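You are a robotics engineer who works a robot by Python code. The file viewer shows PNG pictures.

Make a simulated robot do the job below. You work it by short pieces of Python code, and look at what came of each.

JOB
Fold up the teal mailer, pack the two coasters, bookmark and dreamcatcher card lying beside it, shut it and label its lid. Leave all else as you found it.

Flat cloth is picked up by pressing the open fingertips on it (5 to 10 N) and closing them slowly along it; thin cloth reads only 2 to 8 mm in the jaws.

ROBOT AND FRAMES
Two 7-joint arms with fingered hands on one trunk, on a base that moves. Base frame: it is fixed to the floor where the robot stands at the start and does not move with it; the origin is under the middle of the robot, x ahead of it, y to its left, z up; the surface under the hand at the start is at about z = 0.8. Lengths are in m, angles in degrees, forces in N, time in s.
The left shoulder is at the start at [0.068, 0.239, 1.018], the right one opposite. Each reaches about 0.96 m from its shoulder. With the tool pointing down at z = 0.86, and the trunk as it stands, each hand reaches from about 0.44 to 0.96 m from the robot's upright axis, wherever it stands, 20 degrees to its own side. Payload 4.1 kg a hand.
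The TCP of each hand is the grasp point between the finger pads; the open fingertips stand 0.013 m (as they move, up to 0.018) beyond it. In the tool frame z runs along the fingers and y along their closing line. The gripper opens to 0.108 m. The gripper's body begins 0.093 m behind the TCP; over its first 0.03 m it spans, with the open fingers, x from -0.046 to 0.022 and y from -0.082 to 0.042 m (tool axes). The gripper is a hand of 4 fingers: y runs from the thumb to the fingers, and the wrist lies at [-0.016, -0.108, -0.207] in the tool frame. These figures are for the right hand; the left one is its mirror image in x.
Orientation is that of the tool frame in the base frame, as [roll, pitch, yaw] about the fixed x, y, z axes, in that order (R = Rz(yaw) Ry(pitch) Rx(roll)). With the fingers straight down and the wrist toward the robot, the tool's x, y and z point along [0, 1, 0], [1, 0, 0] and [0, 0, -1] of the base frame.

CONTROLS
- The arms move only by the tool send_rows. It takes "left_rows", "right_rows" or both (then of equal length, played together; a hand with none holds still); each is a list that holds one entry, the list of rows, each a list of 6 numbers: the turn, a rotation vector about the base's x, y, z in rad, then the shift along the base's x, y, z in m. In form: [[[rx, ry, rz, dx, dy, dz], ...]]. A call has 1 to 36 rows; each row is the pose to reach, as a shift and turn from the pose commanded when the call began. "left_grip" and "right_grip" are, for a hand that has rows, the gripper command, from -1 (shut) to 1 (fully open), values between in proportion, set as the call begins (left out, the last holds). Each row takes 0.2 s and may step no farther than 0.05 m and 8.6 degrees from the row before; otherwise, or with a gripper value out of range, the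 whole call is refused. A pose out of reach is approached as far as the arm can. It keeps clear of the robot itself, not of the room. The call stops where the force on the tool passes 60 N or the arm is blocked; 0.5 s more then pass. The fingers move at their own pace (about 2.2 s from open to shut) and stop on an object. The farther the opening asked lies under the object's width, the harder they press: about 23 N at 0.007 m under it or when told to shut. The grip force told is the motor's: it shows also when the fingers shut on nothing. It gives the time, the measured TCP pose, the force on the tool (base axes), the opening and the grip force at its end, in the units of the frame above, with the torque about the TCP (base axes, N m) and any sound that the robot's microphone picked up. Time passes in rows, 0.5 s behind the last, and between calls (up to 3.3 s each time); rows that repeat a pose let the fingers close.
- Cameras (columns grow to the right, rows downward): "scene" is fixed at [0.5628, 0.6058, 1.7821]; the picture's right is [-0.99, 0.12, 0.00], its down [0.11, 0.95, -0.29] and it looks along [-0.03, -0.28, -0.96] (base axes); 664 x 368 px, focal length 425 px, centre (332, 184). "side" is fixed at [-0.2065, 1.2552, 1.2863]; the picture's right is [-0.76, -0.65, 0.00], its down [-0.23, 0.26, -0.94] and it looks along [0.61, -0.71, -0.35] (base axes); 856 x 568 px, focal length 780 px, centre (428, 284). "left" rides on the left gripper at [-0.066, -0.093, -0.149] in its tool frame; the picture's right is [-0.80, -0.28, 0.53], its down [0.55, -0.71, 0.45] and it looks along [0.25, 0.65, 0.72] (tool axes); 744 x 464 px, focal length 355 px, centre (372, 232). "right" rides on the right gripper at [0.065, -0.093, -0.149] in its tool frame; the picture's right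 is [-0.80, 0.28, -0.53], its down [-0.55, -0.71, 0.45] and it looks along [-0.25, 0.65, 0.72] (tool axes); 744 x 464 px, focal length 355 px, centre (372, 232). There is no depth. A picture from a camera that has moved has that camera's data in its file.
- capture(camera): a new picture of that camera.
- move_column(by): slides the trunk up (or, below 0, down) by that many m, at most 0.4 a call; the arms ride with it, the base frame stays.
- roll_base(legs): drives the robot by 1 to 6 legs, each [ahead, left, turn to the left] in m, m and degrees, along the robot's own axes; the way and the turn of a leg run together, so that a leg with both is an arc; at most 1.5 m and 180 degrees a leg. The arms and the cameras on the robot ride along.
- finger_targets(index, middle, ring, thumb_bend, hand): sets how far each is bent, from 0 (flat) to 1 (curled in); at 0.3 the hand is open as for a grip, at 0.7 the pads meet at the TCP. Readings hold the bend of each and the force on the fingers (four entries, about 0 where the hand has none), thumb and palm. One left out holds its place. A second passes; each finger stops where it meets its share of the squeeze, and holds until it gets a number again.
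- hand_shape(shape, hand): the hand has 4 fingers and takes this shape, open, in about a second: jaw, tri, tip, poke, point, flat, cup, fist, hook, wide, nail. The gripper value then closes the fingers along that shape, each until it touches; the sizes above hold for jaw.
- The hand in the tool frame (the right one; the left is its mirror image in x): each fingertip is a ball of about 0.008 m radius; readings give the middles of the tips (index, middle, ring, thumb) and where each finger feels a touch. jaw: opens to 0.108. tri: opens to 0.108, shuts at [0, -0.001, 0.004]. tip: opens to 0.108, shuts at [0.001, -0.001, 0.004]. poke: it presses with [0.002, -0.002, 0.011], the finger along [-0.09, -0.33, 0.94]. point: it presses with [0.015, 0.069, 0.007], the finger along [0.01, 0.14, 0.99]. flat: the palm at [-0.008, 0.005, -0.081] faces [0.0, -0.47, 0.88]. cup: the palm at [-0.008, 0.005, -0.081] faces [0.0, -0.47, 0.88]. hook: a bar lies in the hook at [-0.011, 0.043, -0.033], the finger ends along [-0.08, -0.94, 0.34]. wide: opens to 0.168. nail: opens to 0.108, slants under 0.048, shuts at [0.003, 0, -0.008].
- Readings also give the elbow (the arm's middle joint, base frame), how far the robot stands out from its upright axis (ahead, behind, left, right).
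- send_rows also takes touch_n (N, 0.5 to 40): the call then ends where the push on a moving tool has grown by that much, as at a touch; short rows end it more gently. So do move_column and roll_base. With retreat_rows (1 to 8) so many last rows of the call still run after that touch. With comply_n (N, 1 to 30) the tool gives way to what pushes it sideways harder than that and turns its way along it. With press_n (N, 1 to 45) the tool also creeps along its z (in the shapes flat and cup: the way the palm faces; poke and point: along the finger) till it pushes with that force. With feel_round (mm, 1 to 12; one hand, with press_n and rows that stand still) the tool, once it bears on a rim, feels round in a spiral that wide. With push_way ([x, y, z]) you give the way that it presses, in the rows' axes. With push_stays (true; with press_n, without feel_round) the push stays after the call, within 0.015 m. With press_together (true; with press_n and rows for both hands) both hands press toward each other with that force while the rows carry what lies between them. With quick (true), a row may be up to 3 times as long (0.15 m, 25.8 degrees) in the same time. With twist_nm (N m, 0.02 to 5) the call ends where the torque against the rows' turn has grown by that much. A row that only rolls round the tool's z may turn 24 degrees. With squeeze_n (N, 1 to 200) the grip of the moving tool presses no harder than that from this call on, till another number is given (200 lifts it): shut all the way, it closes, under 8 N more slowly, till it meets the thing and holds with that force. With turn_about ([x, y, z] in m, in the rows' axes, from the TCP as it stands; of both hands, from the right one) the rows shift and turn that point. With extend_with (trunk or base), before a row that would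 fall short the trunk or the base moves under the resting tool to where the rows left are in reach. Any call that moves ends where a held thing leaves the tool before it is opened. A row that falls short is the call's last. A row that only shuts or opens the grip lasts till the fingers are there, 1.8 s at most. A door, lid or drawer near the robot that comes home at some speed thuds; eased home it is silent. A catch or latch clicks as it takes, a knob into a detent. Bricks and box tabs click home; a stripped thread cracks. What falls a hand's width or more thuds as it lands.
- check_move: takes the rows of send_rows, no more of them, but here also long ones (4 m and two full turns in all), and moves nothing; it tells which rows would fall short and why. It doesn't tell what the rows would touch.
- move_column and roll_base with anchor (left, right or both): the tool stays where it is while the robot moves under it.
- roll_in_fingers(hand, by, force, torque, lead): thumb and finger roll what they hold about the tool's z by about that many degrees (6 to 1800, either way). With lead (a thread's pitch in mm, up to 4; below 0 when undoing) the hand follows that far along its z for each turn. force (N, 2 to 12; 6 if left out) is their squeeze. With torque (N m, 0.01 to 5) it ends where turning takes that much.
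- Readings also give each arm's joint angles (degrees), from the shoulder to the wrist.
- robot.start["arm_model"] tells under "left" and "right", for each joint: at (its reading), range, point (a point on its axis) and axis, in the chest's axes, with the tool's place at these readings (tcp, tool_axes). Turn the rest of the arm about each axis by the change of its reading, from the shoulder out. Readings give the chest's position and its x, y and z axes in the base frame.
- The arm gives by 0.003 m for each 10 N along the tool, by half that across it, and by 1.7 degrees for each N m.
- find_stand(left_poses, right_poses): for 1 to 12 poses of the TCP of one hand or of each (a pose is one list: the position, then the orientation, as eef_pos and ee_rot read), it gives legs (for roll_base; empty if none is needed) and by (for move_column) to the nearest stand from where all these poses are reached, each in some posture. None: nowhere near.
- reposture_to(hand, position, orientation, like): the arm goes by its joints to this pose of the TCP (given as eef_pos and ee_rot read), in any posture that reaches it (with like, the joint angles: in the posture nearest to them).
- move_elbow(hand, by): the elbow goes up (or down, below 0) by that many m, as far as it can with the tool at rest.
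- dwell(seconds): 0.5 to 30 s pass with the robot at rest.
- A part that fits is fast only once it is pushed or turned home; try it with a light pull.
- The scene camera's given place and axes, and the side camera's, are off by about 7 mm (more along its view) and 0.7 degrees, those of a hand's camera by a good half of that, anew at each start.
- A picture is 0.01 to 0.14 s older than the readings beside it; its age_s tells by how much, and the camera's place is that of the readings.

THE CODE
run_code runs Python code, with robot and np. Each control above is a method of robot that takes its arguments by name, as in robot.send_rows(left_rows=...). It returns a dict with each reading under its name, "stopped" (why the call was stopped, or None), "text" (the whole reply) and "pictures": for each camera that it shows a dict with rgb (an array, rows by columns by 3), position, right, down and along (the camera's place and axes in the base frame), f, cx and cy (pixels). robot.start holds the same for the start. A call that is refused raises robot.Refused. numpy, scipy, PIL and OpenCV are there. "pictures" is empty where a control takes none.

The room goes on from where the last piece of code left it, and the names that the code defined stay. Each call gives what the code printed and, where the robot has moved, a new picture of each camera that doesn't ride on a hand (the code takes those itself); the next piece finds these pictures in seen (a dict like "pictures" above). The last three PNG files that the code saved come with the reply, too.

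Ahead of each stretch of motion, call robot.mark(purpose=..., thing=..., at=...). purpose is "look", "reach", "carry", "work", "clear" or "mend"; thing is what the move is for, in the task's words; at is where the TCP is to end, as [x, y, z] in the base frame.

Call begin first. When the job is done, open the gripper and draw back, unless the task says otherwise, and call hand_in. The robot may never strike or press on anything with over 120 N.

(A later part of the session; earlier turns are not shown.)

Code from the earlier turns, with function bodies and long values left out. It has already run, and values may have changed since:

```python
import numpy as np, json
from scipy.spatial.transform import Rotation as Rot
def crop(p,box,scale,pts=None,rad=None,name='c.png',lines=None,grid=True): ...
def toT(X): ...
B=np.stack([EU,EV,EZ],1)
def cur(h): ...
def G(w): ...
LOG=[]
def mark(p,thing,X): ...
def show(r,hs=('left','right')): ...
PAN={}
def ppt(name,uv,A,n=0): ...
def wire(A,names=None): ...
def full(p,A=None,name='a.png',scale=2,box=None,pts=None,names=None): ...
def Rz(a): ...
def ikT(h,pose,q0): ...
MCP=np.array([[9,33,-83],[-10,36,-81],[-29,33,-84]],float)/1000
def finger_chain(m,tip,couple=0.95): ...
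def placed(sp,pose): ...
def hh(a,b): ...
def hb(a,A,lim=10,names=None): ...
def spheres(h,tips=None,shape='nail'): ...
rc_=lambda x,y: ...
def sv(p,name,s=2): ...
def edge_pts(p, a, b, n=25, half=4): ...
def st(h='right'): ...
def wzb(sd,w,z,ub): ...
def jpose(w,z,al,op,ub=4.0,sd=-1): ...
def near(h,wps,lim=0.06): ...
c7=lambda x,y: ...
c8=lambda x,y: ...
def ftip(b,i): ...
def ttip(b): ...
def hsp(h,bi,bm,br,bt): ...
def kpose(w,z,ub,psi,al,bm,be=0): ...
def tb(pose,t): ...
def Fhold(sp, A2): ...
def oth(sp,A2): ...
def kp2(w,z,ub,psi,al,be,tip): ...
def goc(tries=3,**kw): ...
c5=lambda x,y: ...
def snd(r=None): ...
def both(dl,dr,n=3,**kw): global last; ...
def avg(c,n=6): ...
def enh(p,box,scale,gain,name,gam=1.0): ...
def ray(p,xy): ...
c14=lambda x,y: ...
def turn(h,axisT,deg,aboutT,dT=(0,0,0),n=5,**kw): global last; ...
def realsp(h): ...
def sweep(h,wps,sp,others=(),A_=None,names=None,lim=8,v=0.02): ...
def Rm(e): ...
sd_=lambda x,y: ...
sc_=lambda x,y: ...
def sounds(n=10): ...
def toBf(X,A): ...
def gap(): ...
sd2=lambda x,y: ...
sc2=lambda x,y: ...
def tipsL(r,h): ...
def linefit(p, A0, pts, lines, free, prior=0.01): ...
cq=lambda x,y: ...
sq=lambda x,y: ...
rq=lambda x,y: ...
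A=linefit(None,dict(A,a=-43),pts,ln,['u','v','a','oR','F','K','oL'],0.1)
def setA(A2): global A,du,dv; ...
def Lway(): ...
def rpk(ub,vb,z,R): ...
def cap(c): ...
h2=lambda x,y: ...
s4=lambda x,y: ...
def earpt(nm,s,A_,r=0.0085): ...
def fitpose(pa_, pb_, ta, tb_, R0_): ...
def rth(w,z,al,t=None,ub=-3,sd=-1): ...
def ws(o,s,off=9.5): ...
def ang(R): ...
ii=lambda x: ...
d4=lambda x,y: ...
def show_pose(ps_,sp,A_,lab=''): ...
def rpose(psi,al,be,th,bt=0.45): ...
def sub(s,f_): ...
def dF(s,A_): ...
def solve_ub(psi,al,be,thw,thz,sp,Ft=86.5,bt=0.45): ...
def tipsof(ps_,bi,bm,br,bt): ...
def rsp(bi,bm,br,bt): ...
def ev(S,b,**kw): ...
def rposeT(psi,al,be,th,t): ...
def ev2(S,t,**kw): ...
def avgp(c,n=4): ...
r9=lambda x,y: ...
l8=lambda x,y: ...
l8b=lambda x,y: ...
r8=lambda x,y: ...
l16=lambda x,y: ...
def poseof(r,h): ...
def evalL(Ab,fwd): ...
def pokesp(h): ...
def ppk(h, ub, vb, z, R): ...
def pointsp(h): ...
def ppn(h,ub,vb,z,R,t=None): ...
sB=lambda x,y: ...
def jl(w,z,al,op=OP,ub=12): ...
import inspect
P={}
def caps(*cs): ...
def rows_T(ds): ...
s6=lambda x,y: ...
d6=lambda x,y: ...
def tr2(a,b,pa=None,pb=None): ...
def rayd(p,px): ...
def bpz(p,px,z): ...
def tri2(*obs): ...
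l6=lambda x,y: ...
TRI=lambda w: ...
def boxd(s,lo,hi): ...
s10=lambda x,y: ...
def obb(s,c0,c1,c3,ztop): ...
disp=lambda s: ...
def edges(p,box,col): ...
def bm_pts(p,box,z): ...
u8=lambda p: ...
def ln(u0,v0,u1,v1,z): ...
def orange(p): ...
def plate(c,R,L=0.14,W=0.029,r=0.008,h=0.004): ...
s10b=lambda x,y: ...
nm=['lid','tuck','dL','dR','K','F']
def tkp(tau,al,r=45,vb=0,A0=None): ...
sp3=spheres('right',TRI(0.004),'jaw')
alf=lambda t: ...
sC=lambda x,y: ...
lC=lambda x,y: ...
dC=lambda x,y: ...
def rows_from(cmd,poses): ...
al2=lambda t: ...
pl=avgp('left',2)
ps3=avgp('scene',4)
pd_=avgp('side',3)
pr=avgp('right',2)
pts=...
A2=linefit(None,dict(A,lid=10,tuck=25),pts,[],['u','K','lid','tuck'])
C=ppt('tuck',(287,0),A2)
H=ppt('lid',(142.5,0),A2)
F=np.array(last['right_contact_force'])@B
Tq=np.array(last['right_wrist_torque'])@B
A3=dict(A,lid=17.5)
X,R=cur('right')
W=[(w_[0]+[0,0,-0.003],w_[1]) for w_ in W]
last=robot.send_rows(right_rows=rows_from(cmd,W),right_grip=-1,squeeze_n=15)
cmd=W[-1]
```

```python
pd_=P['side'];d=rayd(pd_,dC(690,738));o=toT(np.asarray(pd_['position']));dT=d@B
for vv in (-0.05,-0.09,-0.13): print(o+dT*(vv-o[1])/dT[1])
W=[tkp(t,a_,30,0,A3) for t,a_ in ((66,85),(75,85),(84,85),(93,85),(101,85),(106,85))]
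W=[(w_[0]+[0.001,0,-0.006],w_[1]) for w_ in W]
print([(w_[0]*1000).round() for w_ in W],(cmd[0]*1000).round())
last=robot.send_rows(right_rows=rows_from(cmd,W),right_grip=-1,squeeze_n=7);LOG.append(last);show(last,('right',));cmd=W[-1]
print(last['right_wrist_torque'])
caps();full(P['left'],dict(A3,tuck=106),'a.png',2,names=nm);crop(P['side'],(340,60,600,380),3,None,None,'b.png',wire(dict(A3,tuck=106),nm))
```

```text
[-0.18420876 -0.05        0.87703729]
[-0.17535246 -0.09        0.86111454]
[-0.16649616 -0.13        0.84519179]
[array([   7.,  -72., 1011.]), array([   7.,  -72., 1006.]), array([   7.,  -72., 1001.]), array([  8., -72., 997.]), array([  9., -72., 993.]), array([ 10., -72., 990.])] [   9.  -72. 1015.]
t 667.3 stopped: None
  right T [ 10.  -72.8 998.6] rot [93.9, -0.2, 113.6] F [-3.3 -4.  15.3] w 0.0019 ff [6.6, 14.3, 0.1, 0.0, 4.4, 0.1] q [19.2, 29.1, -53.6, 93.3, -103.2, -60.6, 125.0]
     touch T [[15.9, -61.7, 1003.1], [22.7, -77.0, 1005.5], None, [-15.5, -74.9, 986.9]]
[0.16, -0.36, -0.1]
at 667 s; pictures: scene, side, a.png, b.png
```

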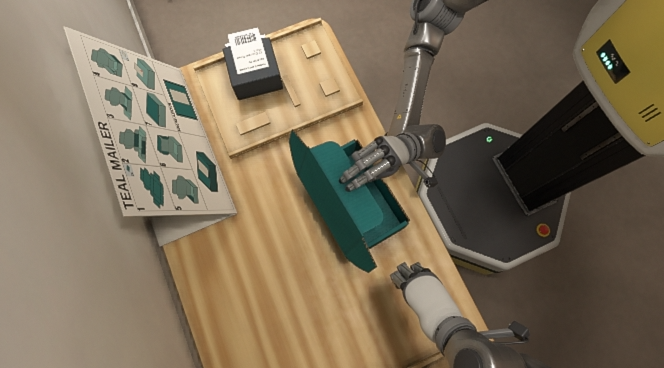

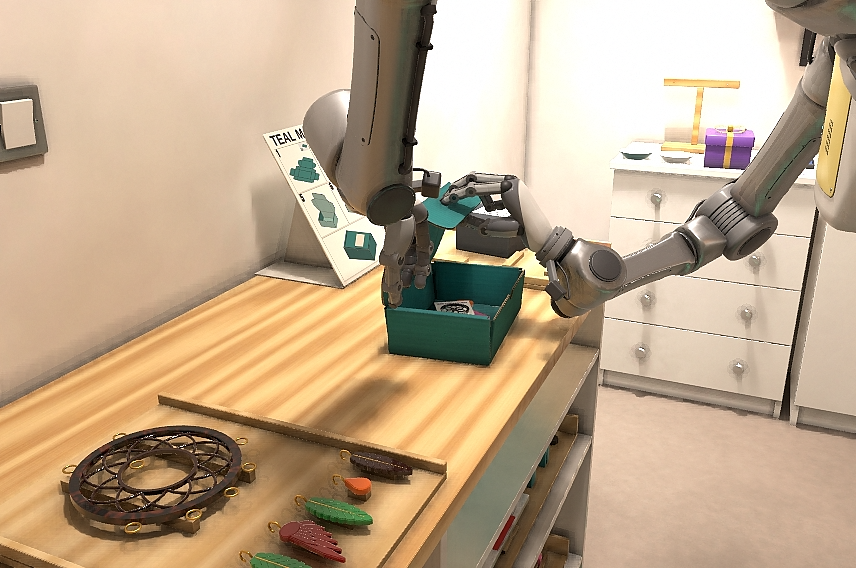

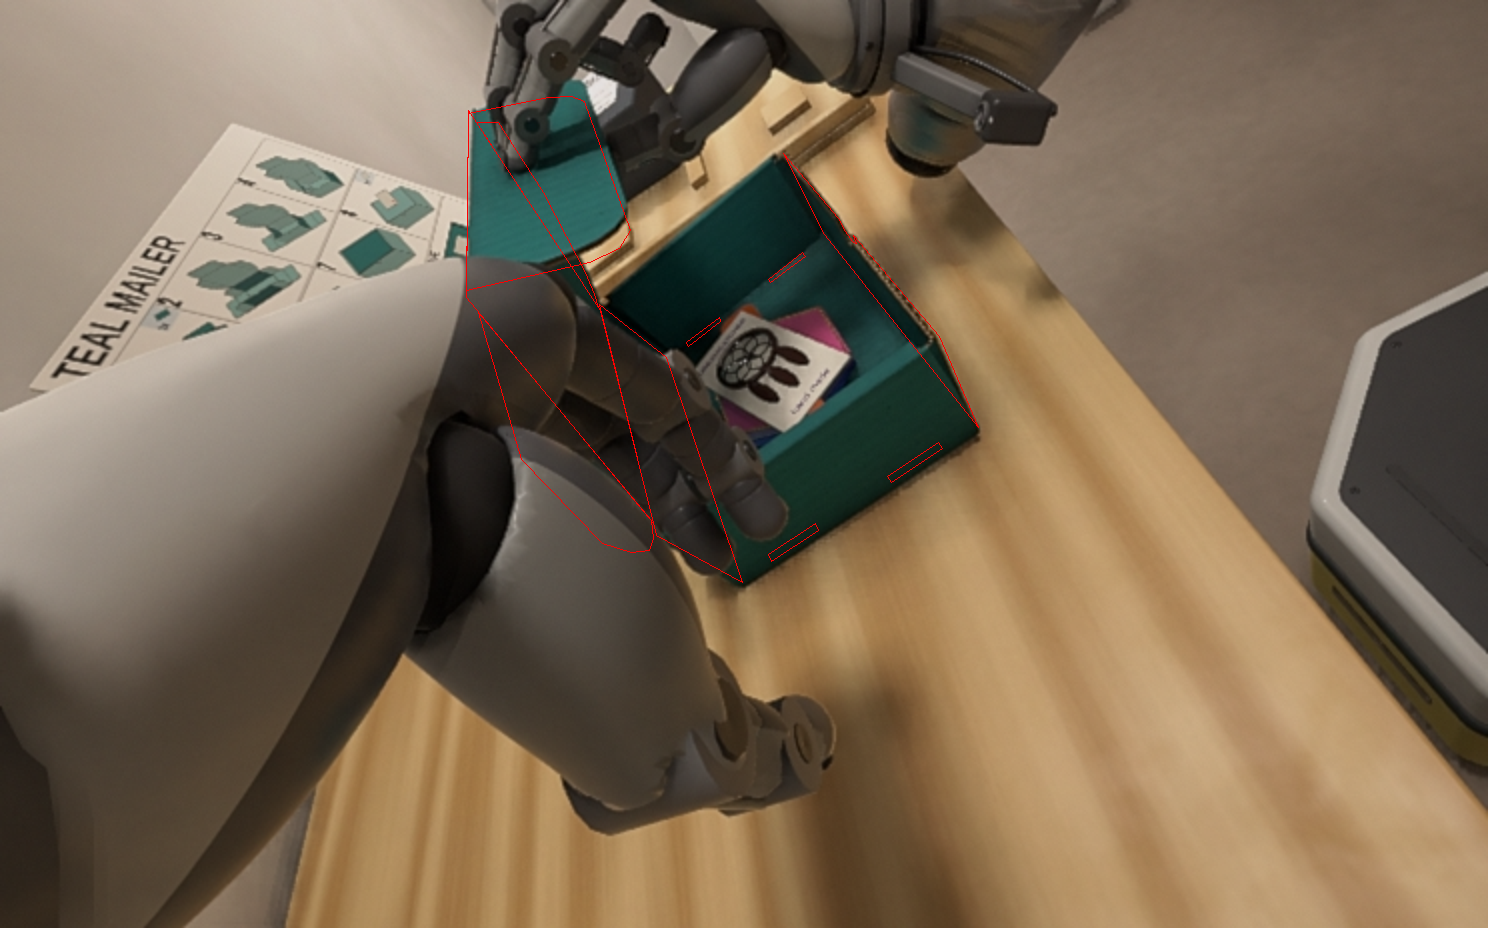

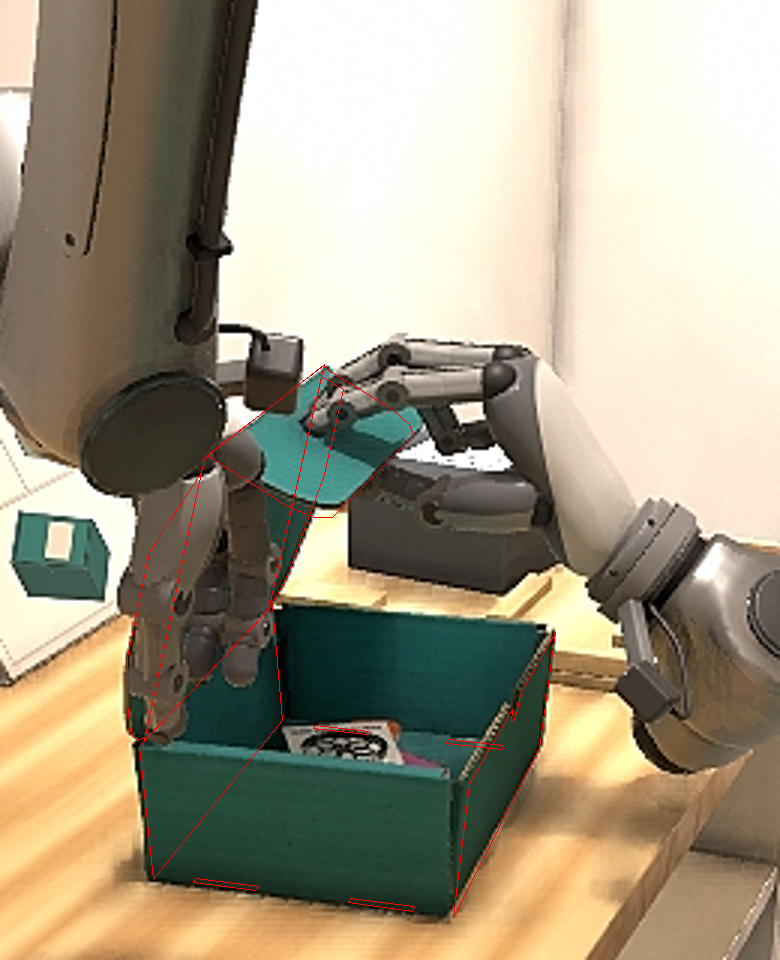

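```python
mark('clear','teal mailer: tuck flap of the lid',tkp(55,60,45,0,dict(A,lid=9))[0])
W=[tkp(t,a_,r_,0,dict(A,lid=l_)) for t,a_,r_,l_ in ((97,84,30,17),(86,80,31,16),(76,75,34,14),(67,69,38,12),(60,64,42,10.5),(56,61,45,9.5))]
W[0]=(W[0][0]+[0,0,-0.003],W[0][1])
print([(w_[0]*1000).round() for w_ in W])
last=robot.send_rows(right_rows=rows_from(cmd,W),right_grip=G(0.048));LOG.append(last);show(last,('right',));cmd=W[-1]
pl=avgp('left',2);ps3=avgp('scene',4);pd_=avgp('side',3);pr=avgp('right',2)
A4=dict(A,lid=9.5,tuck=56)
full(u8(pl),A4,'a.png',2,names=nm);full(u8(pr),A4,'b.png',2,names=nm);crop(u8(ps3),(265,120,425,290),6,None,None,'c.png',wire(A4,nm))
```

```text
[array([  8., -72., 998.]), array([   9.,  -72., 1008.]), array([  11.,  -72., 1016.]), array([  13.,  -71., 1024.]), array([  15.,  -71., 1032.]), array([  17.,  -71., 1037.])]
t 669.0 stopped: None
  right T [  15.6  -71.4 1037.7] rot [119.1, -0.2, 113.7] F [-0.1  0.2  1.1] w 0.0462 ff [0.0, 0.0, 0.0, 0.0, 0.0, 0.1] q [17.8, 25.8, -48.4, 115.2, -58.1, -53.2, 78.2]
at 669 s; pictures: scene, side, a.png, b.png, c.png
```

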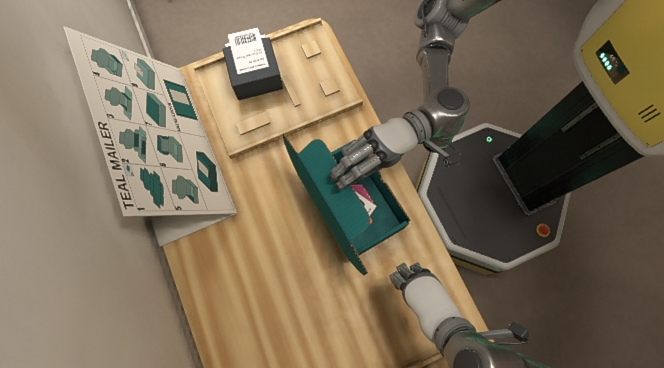

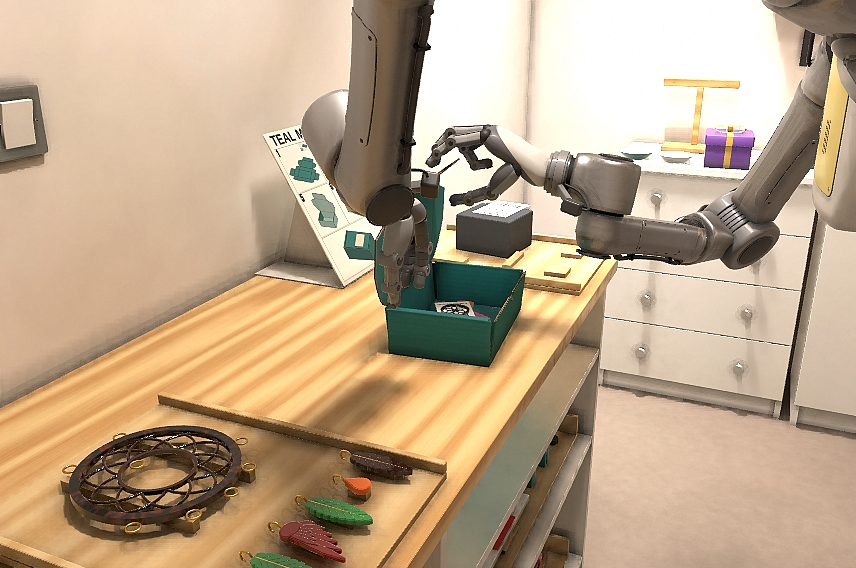

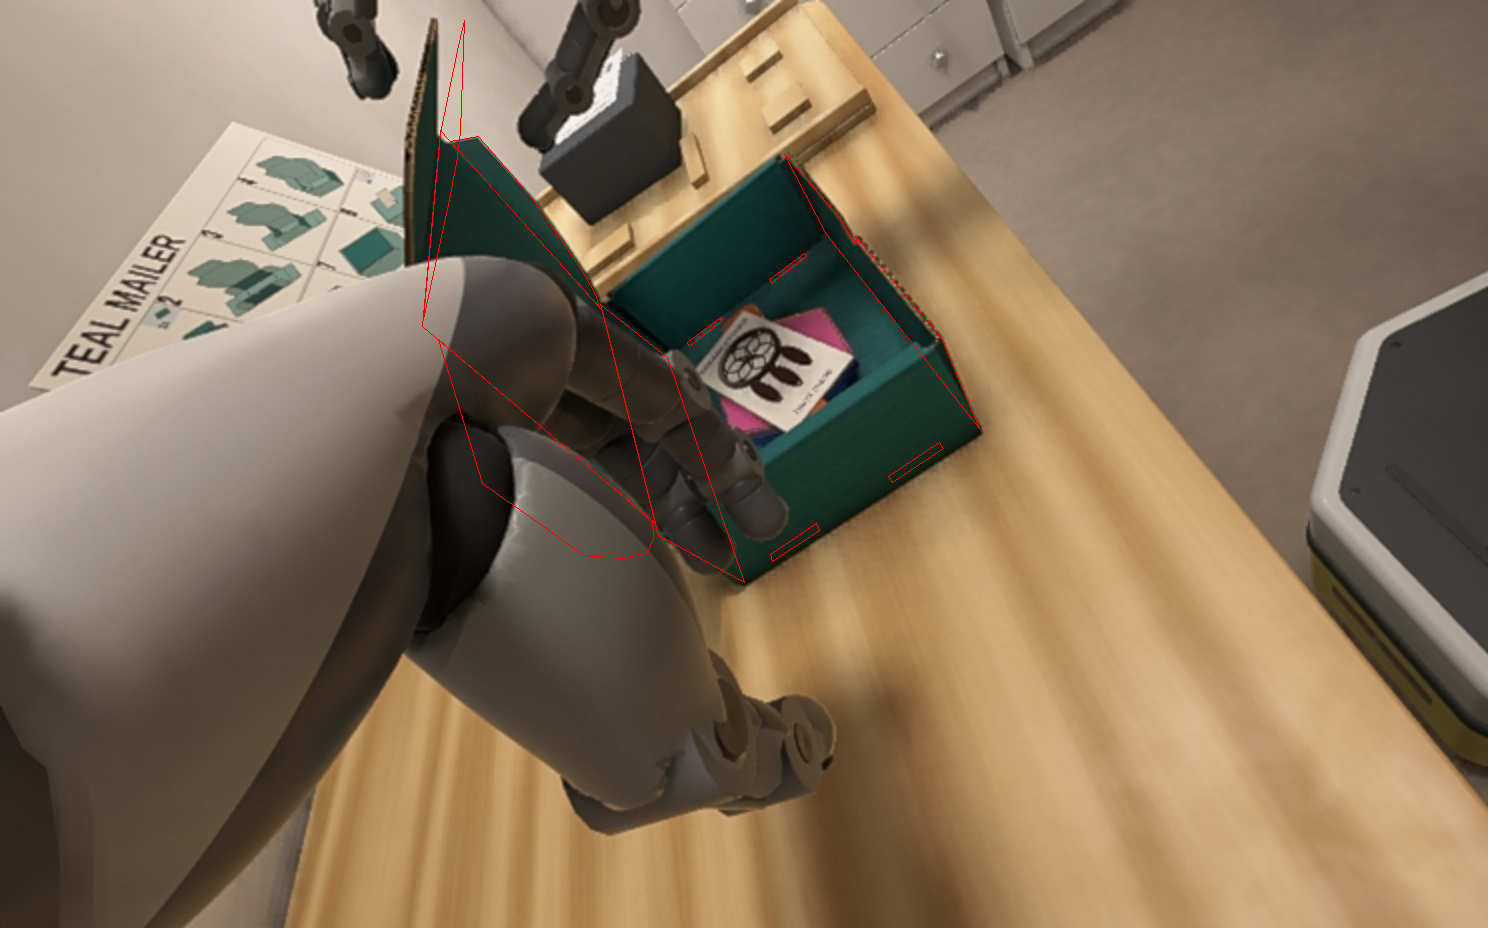

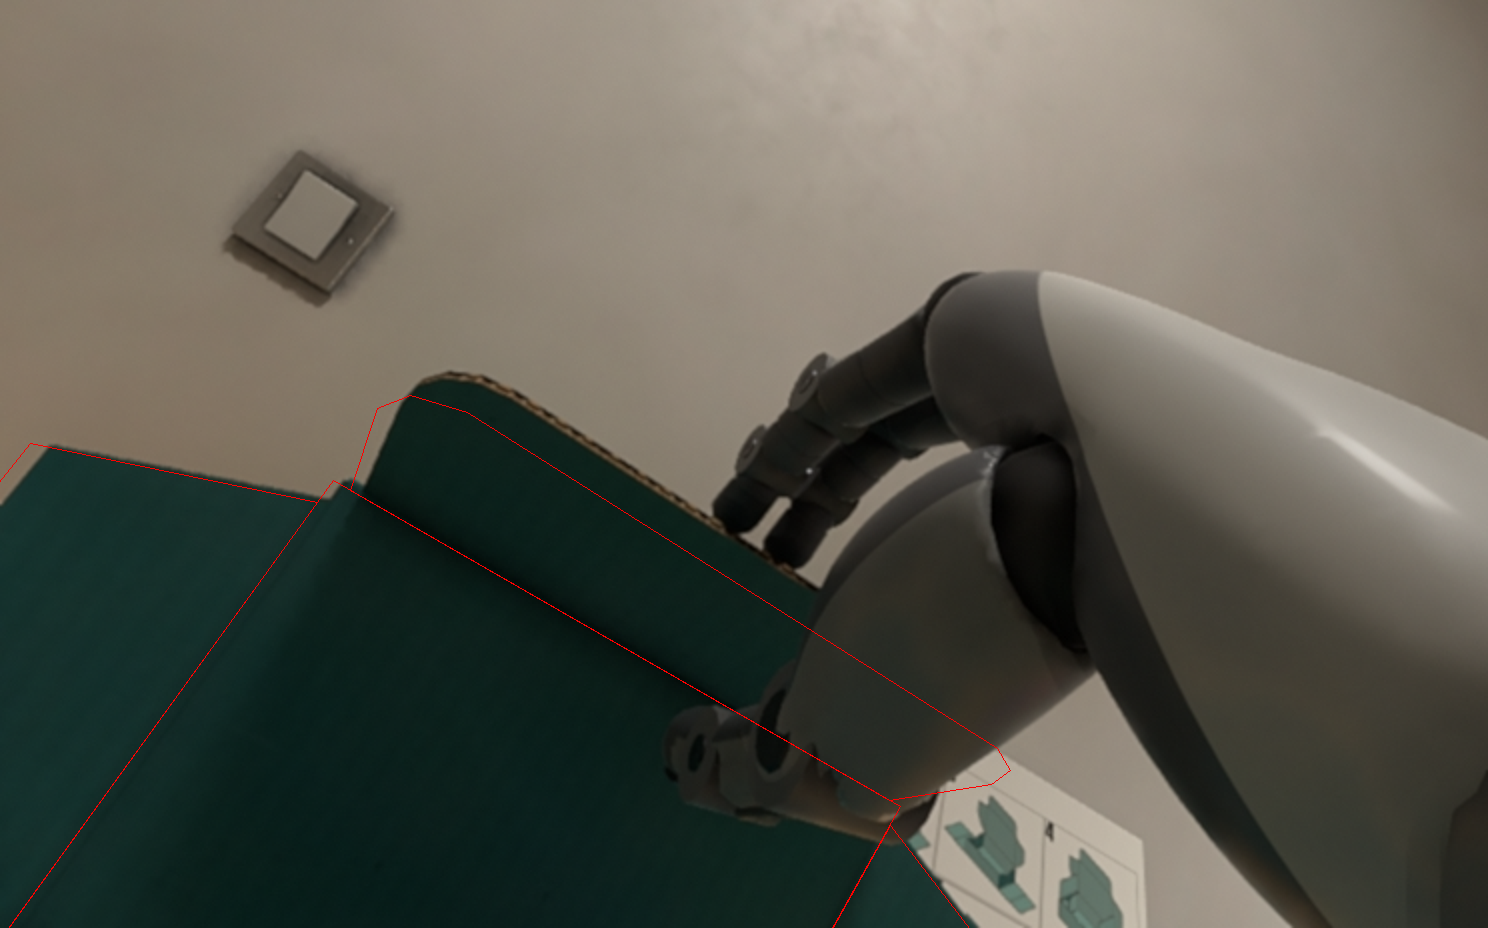

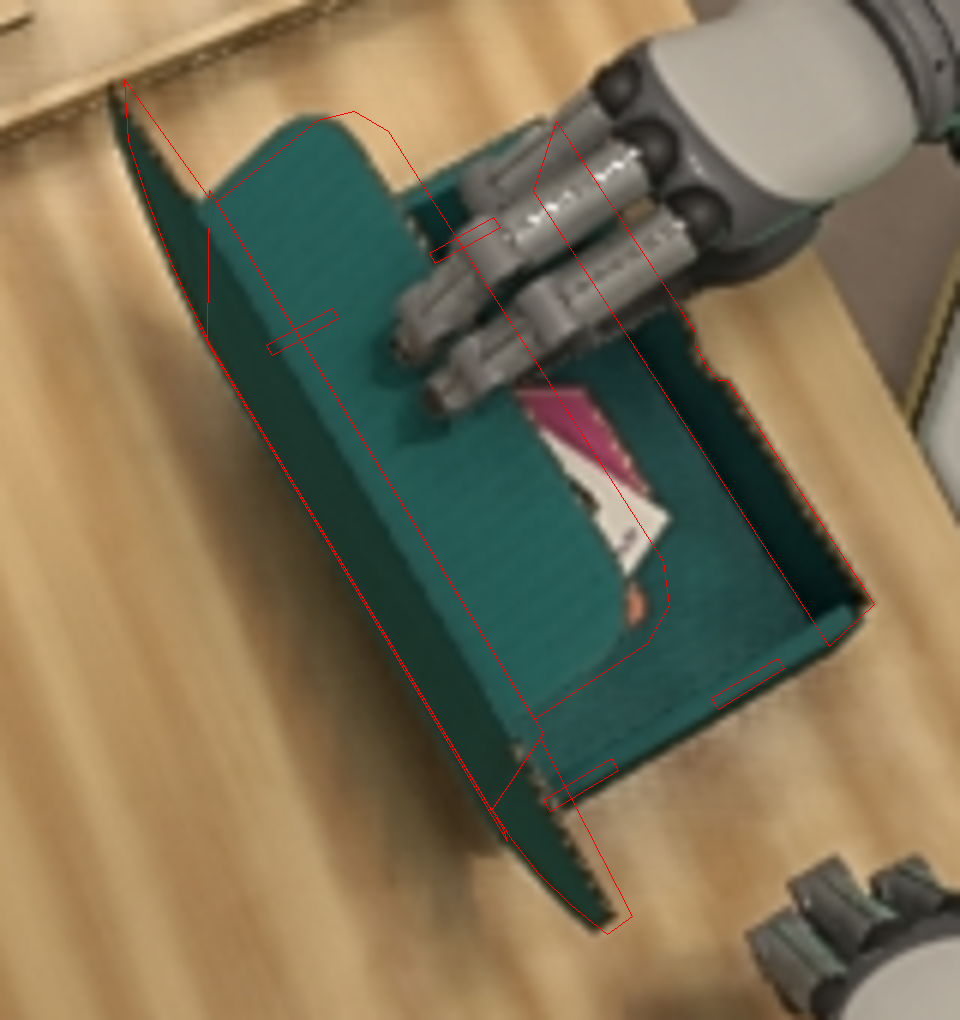

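```python
pts=[('lid',(287,102.5),0,h2(345,480),pr),('tuck',(287,97.5),0,h2(364,488),pr),('tuck',(349,80),0,h2(490,380),pr),('dL',(280,102.5),0,h2(331,499),pr),('dL',(259,162),0,h2(50,447),pr),
('dR',(259,-162),0,sC(112,84),ps3),('dL',(259,162),0,sC(616,917),ps3),('dL',(208,162),0,sC(598,932),ps3),('tuck',(287,-97.5),0,sC(210,203),ps3),('F',(-142.5,110.5),0,sC(872,606),ps3),
('dR',(259,-162),0,h2(476,137),pl),('tuck',(343,-92),0,h2(435,19),pl),
('base',(-75.5,114.5),-1,h2(982,432),pl),('base',(75.5,114.5),-1,h2(742,586),pl),('F',(-142.5,-110.5),0,h2(784,156),pl),('F',(-142.5,110.5),0,h2(941,338),pl)]
A2=linefit(None,dict(A,lid=7,tuck=46),pts,[],['u','v','a','F','K','lid','tuck','dL','dR']);setA(A2)
crop(u8(pd_),(360,150,470,330),6,None,None,'a.png',wire(A,nm+['tL','tR','oL']))
# flat-hand fingertips from the log
for r in LOG:
    for h in ('left','right'):
        if r[h+'_shape'] in('flat',) and max(r[h+'_finger forces'])<0.3: print(h,r[h+'_fingertips'],r[h+'_bend']);break
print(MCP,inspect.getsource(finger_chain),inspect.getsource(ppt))
```

```text
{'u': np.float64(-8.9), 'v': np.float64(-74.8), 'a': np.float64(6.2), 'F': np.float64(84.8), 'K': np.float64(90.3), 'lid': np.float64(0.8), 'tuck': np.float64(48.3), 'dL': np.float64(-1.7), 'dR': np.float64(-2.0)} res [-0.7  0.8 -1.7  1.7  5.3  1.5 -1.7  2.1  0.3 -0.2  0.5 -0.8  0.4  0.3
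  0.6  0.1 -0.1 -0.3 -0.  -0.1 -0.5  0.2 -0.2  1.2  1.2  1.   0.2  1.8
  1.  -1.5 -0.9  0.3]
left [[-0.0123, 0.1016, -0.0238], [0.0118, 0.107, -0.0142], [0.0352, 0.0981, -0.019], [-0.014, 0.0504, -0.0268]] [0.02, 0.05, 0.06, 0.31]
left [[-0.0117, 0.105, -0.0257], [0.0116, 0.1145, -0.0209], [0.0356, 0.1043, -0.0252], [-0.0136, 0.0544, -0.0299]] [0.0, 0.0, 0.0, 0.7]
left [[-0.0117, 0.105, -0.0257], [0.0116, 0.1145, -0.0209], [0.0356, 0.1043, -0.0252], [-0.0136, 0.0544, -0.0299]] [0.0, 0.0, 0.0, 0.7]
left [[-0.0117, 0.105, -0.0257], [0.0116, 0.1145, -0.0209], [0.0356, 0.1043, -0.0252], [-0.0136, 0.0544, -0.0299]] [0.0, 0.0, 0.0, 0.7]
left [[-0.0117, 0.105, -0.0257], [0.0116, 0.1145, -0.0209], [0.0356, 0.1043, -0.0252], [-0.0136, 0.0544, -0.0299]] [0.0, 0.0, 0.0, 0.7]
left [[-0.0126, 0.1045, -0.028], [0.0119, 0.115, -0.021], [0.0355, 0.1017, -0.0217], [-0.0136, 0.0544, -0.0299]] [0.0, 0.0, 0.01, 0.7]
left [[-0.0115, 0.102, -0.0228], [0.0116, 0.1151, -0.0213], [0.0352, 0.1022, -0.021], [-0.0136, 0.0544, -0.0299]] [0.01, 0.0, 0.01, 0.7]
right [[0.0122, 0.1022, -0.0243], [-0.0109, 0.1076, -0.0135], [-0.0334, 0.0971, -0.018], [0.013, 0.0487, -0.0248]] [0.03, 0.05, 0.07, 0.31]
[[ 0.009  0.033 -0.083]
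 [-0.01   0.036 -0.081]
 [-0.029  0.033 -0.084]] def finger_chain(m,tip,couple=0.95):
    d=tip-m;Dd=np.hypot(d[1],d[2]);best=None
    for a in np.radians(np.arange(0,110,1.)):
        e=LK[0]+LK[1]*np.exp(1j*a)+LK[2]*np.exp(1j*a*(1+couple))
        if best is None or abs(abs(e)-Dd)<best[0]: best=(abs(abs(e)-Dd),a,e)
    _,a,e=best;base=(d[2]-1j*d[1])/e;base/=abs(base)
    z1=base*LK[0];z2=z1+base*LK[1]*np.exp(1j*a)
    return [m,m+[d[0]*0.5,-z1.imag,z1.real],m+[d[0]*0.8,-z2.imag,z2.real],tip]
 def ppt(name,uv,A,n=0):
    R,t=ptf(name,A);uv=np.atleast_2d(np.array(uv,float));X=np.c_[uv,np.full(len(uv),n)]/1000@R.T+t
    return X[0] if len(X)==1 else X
at 669 s; pictures: a.png
```

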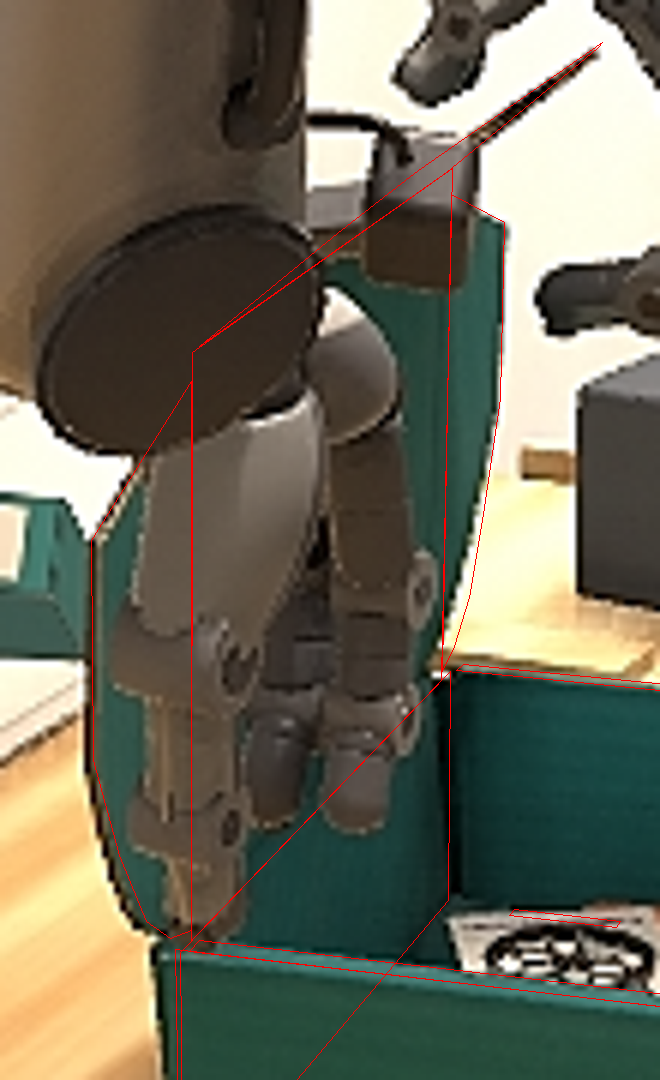

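```python
d6b=lambda x,y:np.array([360+x/6,150+y/6])
A2=linefit(None,dict(A,K=85,lid=7),pts+[('K',(142.5,110.5),0,d6b(156,948),pd_),('dL',(259,162),0,d6b(91,540),pd_),('dL',(208,162),0,d6b(88,770),pd_),('dR',(259,-162),0,d6b(503,222),pd_),('K',(142.5,110.5),0,sC(508,843),ps3)],[],['u','v','a','F','K','lid','tuck']);A2['dL']=A2['dR']=0;setA(A2)
def flp(h,th,thh,dl=0,lam=48,f=0.6,r0=42,s0=104,A0=None):
    A0=A0 or A;sg=1 if h=='left' else -1
    A_=dict(A0,lid=A0['lid']+dl,dL=th,dR=th)
    X=ppt('dL' if sg>0 else 'dR',(142.5+s0,sg*(102.5+r0)),A_)
    du_=Rz(A0['a'])@np.array([1.,0,0]);dv_=Rz(A0['a'])@np.array([0,1.,0]);t=np.radians(thh);l=np.radians(lam)
    er=sg*np.cos(t)*dv_-np.sin(t)*du_;n=np.cos(t)*du_+sg*np.sin(t)*dv_
    z=-np.cos(l)*er-np.sin(l)*np.array([0,0,1.]);R=np.c_[np.cross(n,z),n,z]
    R=Rot.from_rotvec(-dv_*np.radians(f*dl)).as_matrix()@R
    return (X-R@np.array([0,0,0.0035]),R),A_
TRIs=lambda h,w:spheres(h,np.array(TRI(w))*[1 if h=='right' else -1,1,1]+np.array([[0,0,0],[0,0,0],[0,0,0],[(0.005 if h=='right' else -0.005)*(w<0.03),0,0]]),'jaw')
SP={h:TRIs(h,0.002) for h in ('left','right')}
names=['lid','tuck','F','K','tL','tR','oL','oR','iL','iR']
for lam,f in ((48,0.6),(55,0.7)):
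  print('lam',lam)
  qs={h:last[h+'_joint angles'] for h in SP}
  for th,thh,dl in ((0,10,0),(30,40,0),(55,58,0),(80,60,0),(99,60,0),(99,60,25),(99,60,48)):
    o=[];pls={}
    for h in SP:
        ps,A_=flp(h,th,thh,dl,lam,f);pls[h]=placed(SP[h],ps);r_=ikT(h,ps,qs[h]);qs[h]=r_[0];o.append((r_[0].round().astype(int).tolist(),round(float(r_[1]),3),round(r_[2])))
    print(th,thh,dl,(ps[0]*1000).round(),hb(pls['right'],A_,22,names),hh(pls['left'],pls['right']),o)
```

```text
{'u': np.float64(-8.6), 'v': np.float64(-74.7), 'a': np.float64(6.2), 'F': np.float64(84.6), 'K': np.float64(88.0), 'lid': np.float64(4.3), 'tuck': np.float64(46.8)} res [-1.2  0.8 -2.2  1.8  5.2  1.2 -2.2  2.2  0.2 -0.2  0.4 -0.7  0.3  0.4
  0.1  0.5  0.  -0.3  0.  -0.1 -0.7  0.5 -0.1  1.1  0.9  1.2 -0.   2.
  0.9 -1.4 -0.9  0.3  2.1  0.5 -0.   0.2 -0.1 -1.7  0.   0.1 -0.4 -3.3]
lam 48
0 10 0 [  79. -213.  976.] {} (263, 'i3', 'i3') [([31, 38, -43, 119, 18, -65, 97], 0.0, 25), ([31, 56, -37, 110, 54, -44, 69], 0.0, 34)]
30 40 0 [  56. -209.  975.] {} (197, 'cam', 'cam') [([19, 4, -32, 117, -22, -89, 93], 0.0, 26), ([19, 35, -26, 121, 12, -73, 94], 0.0, 23)]
55 58 0 [  41. -198.  975.] {} (100, 'cam', 'cam') [([18, -8, -33, 109, -42, -95, 102], 0.0, 15), ([16, 11, -19, 120, -14, -87, 89], 0.0, 24)]
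80 60 0 [  32. -182.  974.] {} (59, 'cam', 'cam') [([19, -10, -35, 106, -45, -96, 105], 0.0, 13), ([16, 6, -20, 120, -20, -88, 88], 0.0, 24)]
99 60 0 [  30. -168.  974.] {} (31, 'cam', 'cam') [([20, -11, -36, 105, -46, -97, 107], 0.0, 12), ([16, 5, -22, 120, -21, -88, 89], 0.0, 24)]
99 60 25 [  -9. -172.  945.] {'lid': (22, 'i3')} (31, 'cam', 'cam') [([6, -6, -45, 104, -61, -81, 122], 0.0, 17), ([0, 8, -27, 121, -35, -63, 102], 0.0, 23)]
99 60 48 [ -31. -175.  905.] {'lid': (21, 'i3'), 'tuck': (20, 't1'), 'F': (17, 'r2'), 'tR': (16, 'r2'), 'oR': (15, 'r2'), 'iR': (17, 'm3')} (31, 'cam', 'cam') [([0, -1, -48, 95, -79, -70, 145], 0.0, 22), ([-13, 0, -19, 110, -59, -28, 120], 0.0, 23)]
lam 55
0 10 0 [  79. -212.  976.] {} (262, 'i3', 'i3') [([38, 41, -50, 119, 20, -70, 100], 0.0, 25), ([33, 54, -36, 111, 49, -52, 68], 0.0, 33)]
30 40 0 [  56. -209.  975.] {} (164, 'cam', 'cam') [([23, 2, -31, 115, -21, -96, 89], 0.0, 19), ([25, 40, -32, 121, 14, -79, 97], 0.0, 23)]
55 58 0 [  41. -198.  975.] {} (78, 'cam', 'cam') [([22, -11, -30, 106, -42, -100, 96], 0.0, 12), ([20, 11, -20, 119, -14, -95, 86], 0.0, 20)]
80 60 0 [  32. -182.  975.] {} (38, 'cam', 'cam') [([22, -13, -32, 104, -45, -102, 99], 0.0, 10), ([19, 3, -18, 118, -22, -95, 81], 0.0, 20)]
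99 60 0 [  31. -168.  975.] {'lid': (22, 'i3')} (10, 'cam', 'cam') [([23, -14, -33, 102, -45, -102, 100], 0.0, 9), ([19, 1, -19, 117, -23, -95, 82], 0.0, 20)]
99 60 25 [  -9. -172.  945.] {'lid': (21, 'i3')} (10, 'cam', 'cam') [([8, -8, -44, 104, -60, -85, 117], 0.0, 15), ([2, 7, -28, 121, -35, -69, 98], 0.0, 23)]
99 60 48 [ -31. -175.  905.] {'lid': (20, 'i3'), 'tuck': (17, 't1'), 'F': (19, 'r2'), 'tR': (18, 'm3'), 'oR': (18, 'r2'), 'iR': (18, 'm3')} (10, 'cam', 'cam') [([1, -2, -48, 95, -79, -73, 142], 0.0, 21), ([-12, 2, -22, 110, -62, -33, 122], 0.0, 25)]
at 669 s; pictures: none, as the robot has not moved
```

```python
import inspect
print(A);print(names);print(list(PAN))
caps()
sv(P['scene'],'a.png',2);sv(P['side'],'b.png',2);sv(P['right'],'c.png',2)
show(last)
```

```text
{'u': -0.008606961143018971, 'v': -0.07466776555047455, 'a': 6.235165895759892, 'F': 84.55847892584852, 'z': 0, 'pitch': 0, 'roll': 0, 'K': 88.04887113845591, 'lid': 4.303985066315628, 'dL': 0, 'eKL': 90, 'eFL': 90, 'oL': 90, 'tL': 88, 'iL': 92, 'eKR': 90, 'eFR': 90, 'oR': 90, 'tR': 85.62759764824237, 'iR': 92, 'dR': 0, 'tuck': 46.75818161289434}
['lid', 'tuck', 'F', 'K', 'tL', 'tR', 'oL', 'oR', 'iL', 'iR']
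['base', 'F', 'K', 'lid', 'tuck', 'eKL', 'eFL', 'dL', 'oL', 'tL', 'iL', 'eKR', 'eFR', 'dR', 'oR', 'tR', 'iR']
t 669.0 stopped: None
  left T [-28.3 166.5 955.6] rot [176.8, 0.1, 22.7] F [ 0.1 -0.4  0.4] w 0.0443 ff [0.0, 0.1, 0.0, 0.1, 0.1, 0.1] q [106.1, 57.2, -144.4, 108.8, 27.3, 21.2, 49.1]
  right T [  15.6  -71.4 1037.7] rot [119.1, -0.2, 113.7] F [-0.1  0.2  1.1] w 0.0462 ff [0.0, 0.0, 0.0, 0.0, 0.0, 0.1] q [17.8, 25.8, -48.4, 115.2, -58.1, -53.2, 78.2]
at 669 s; pictures: a.png, b.png, c.png
```

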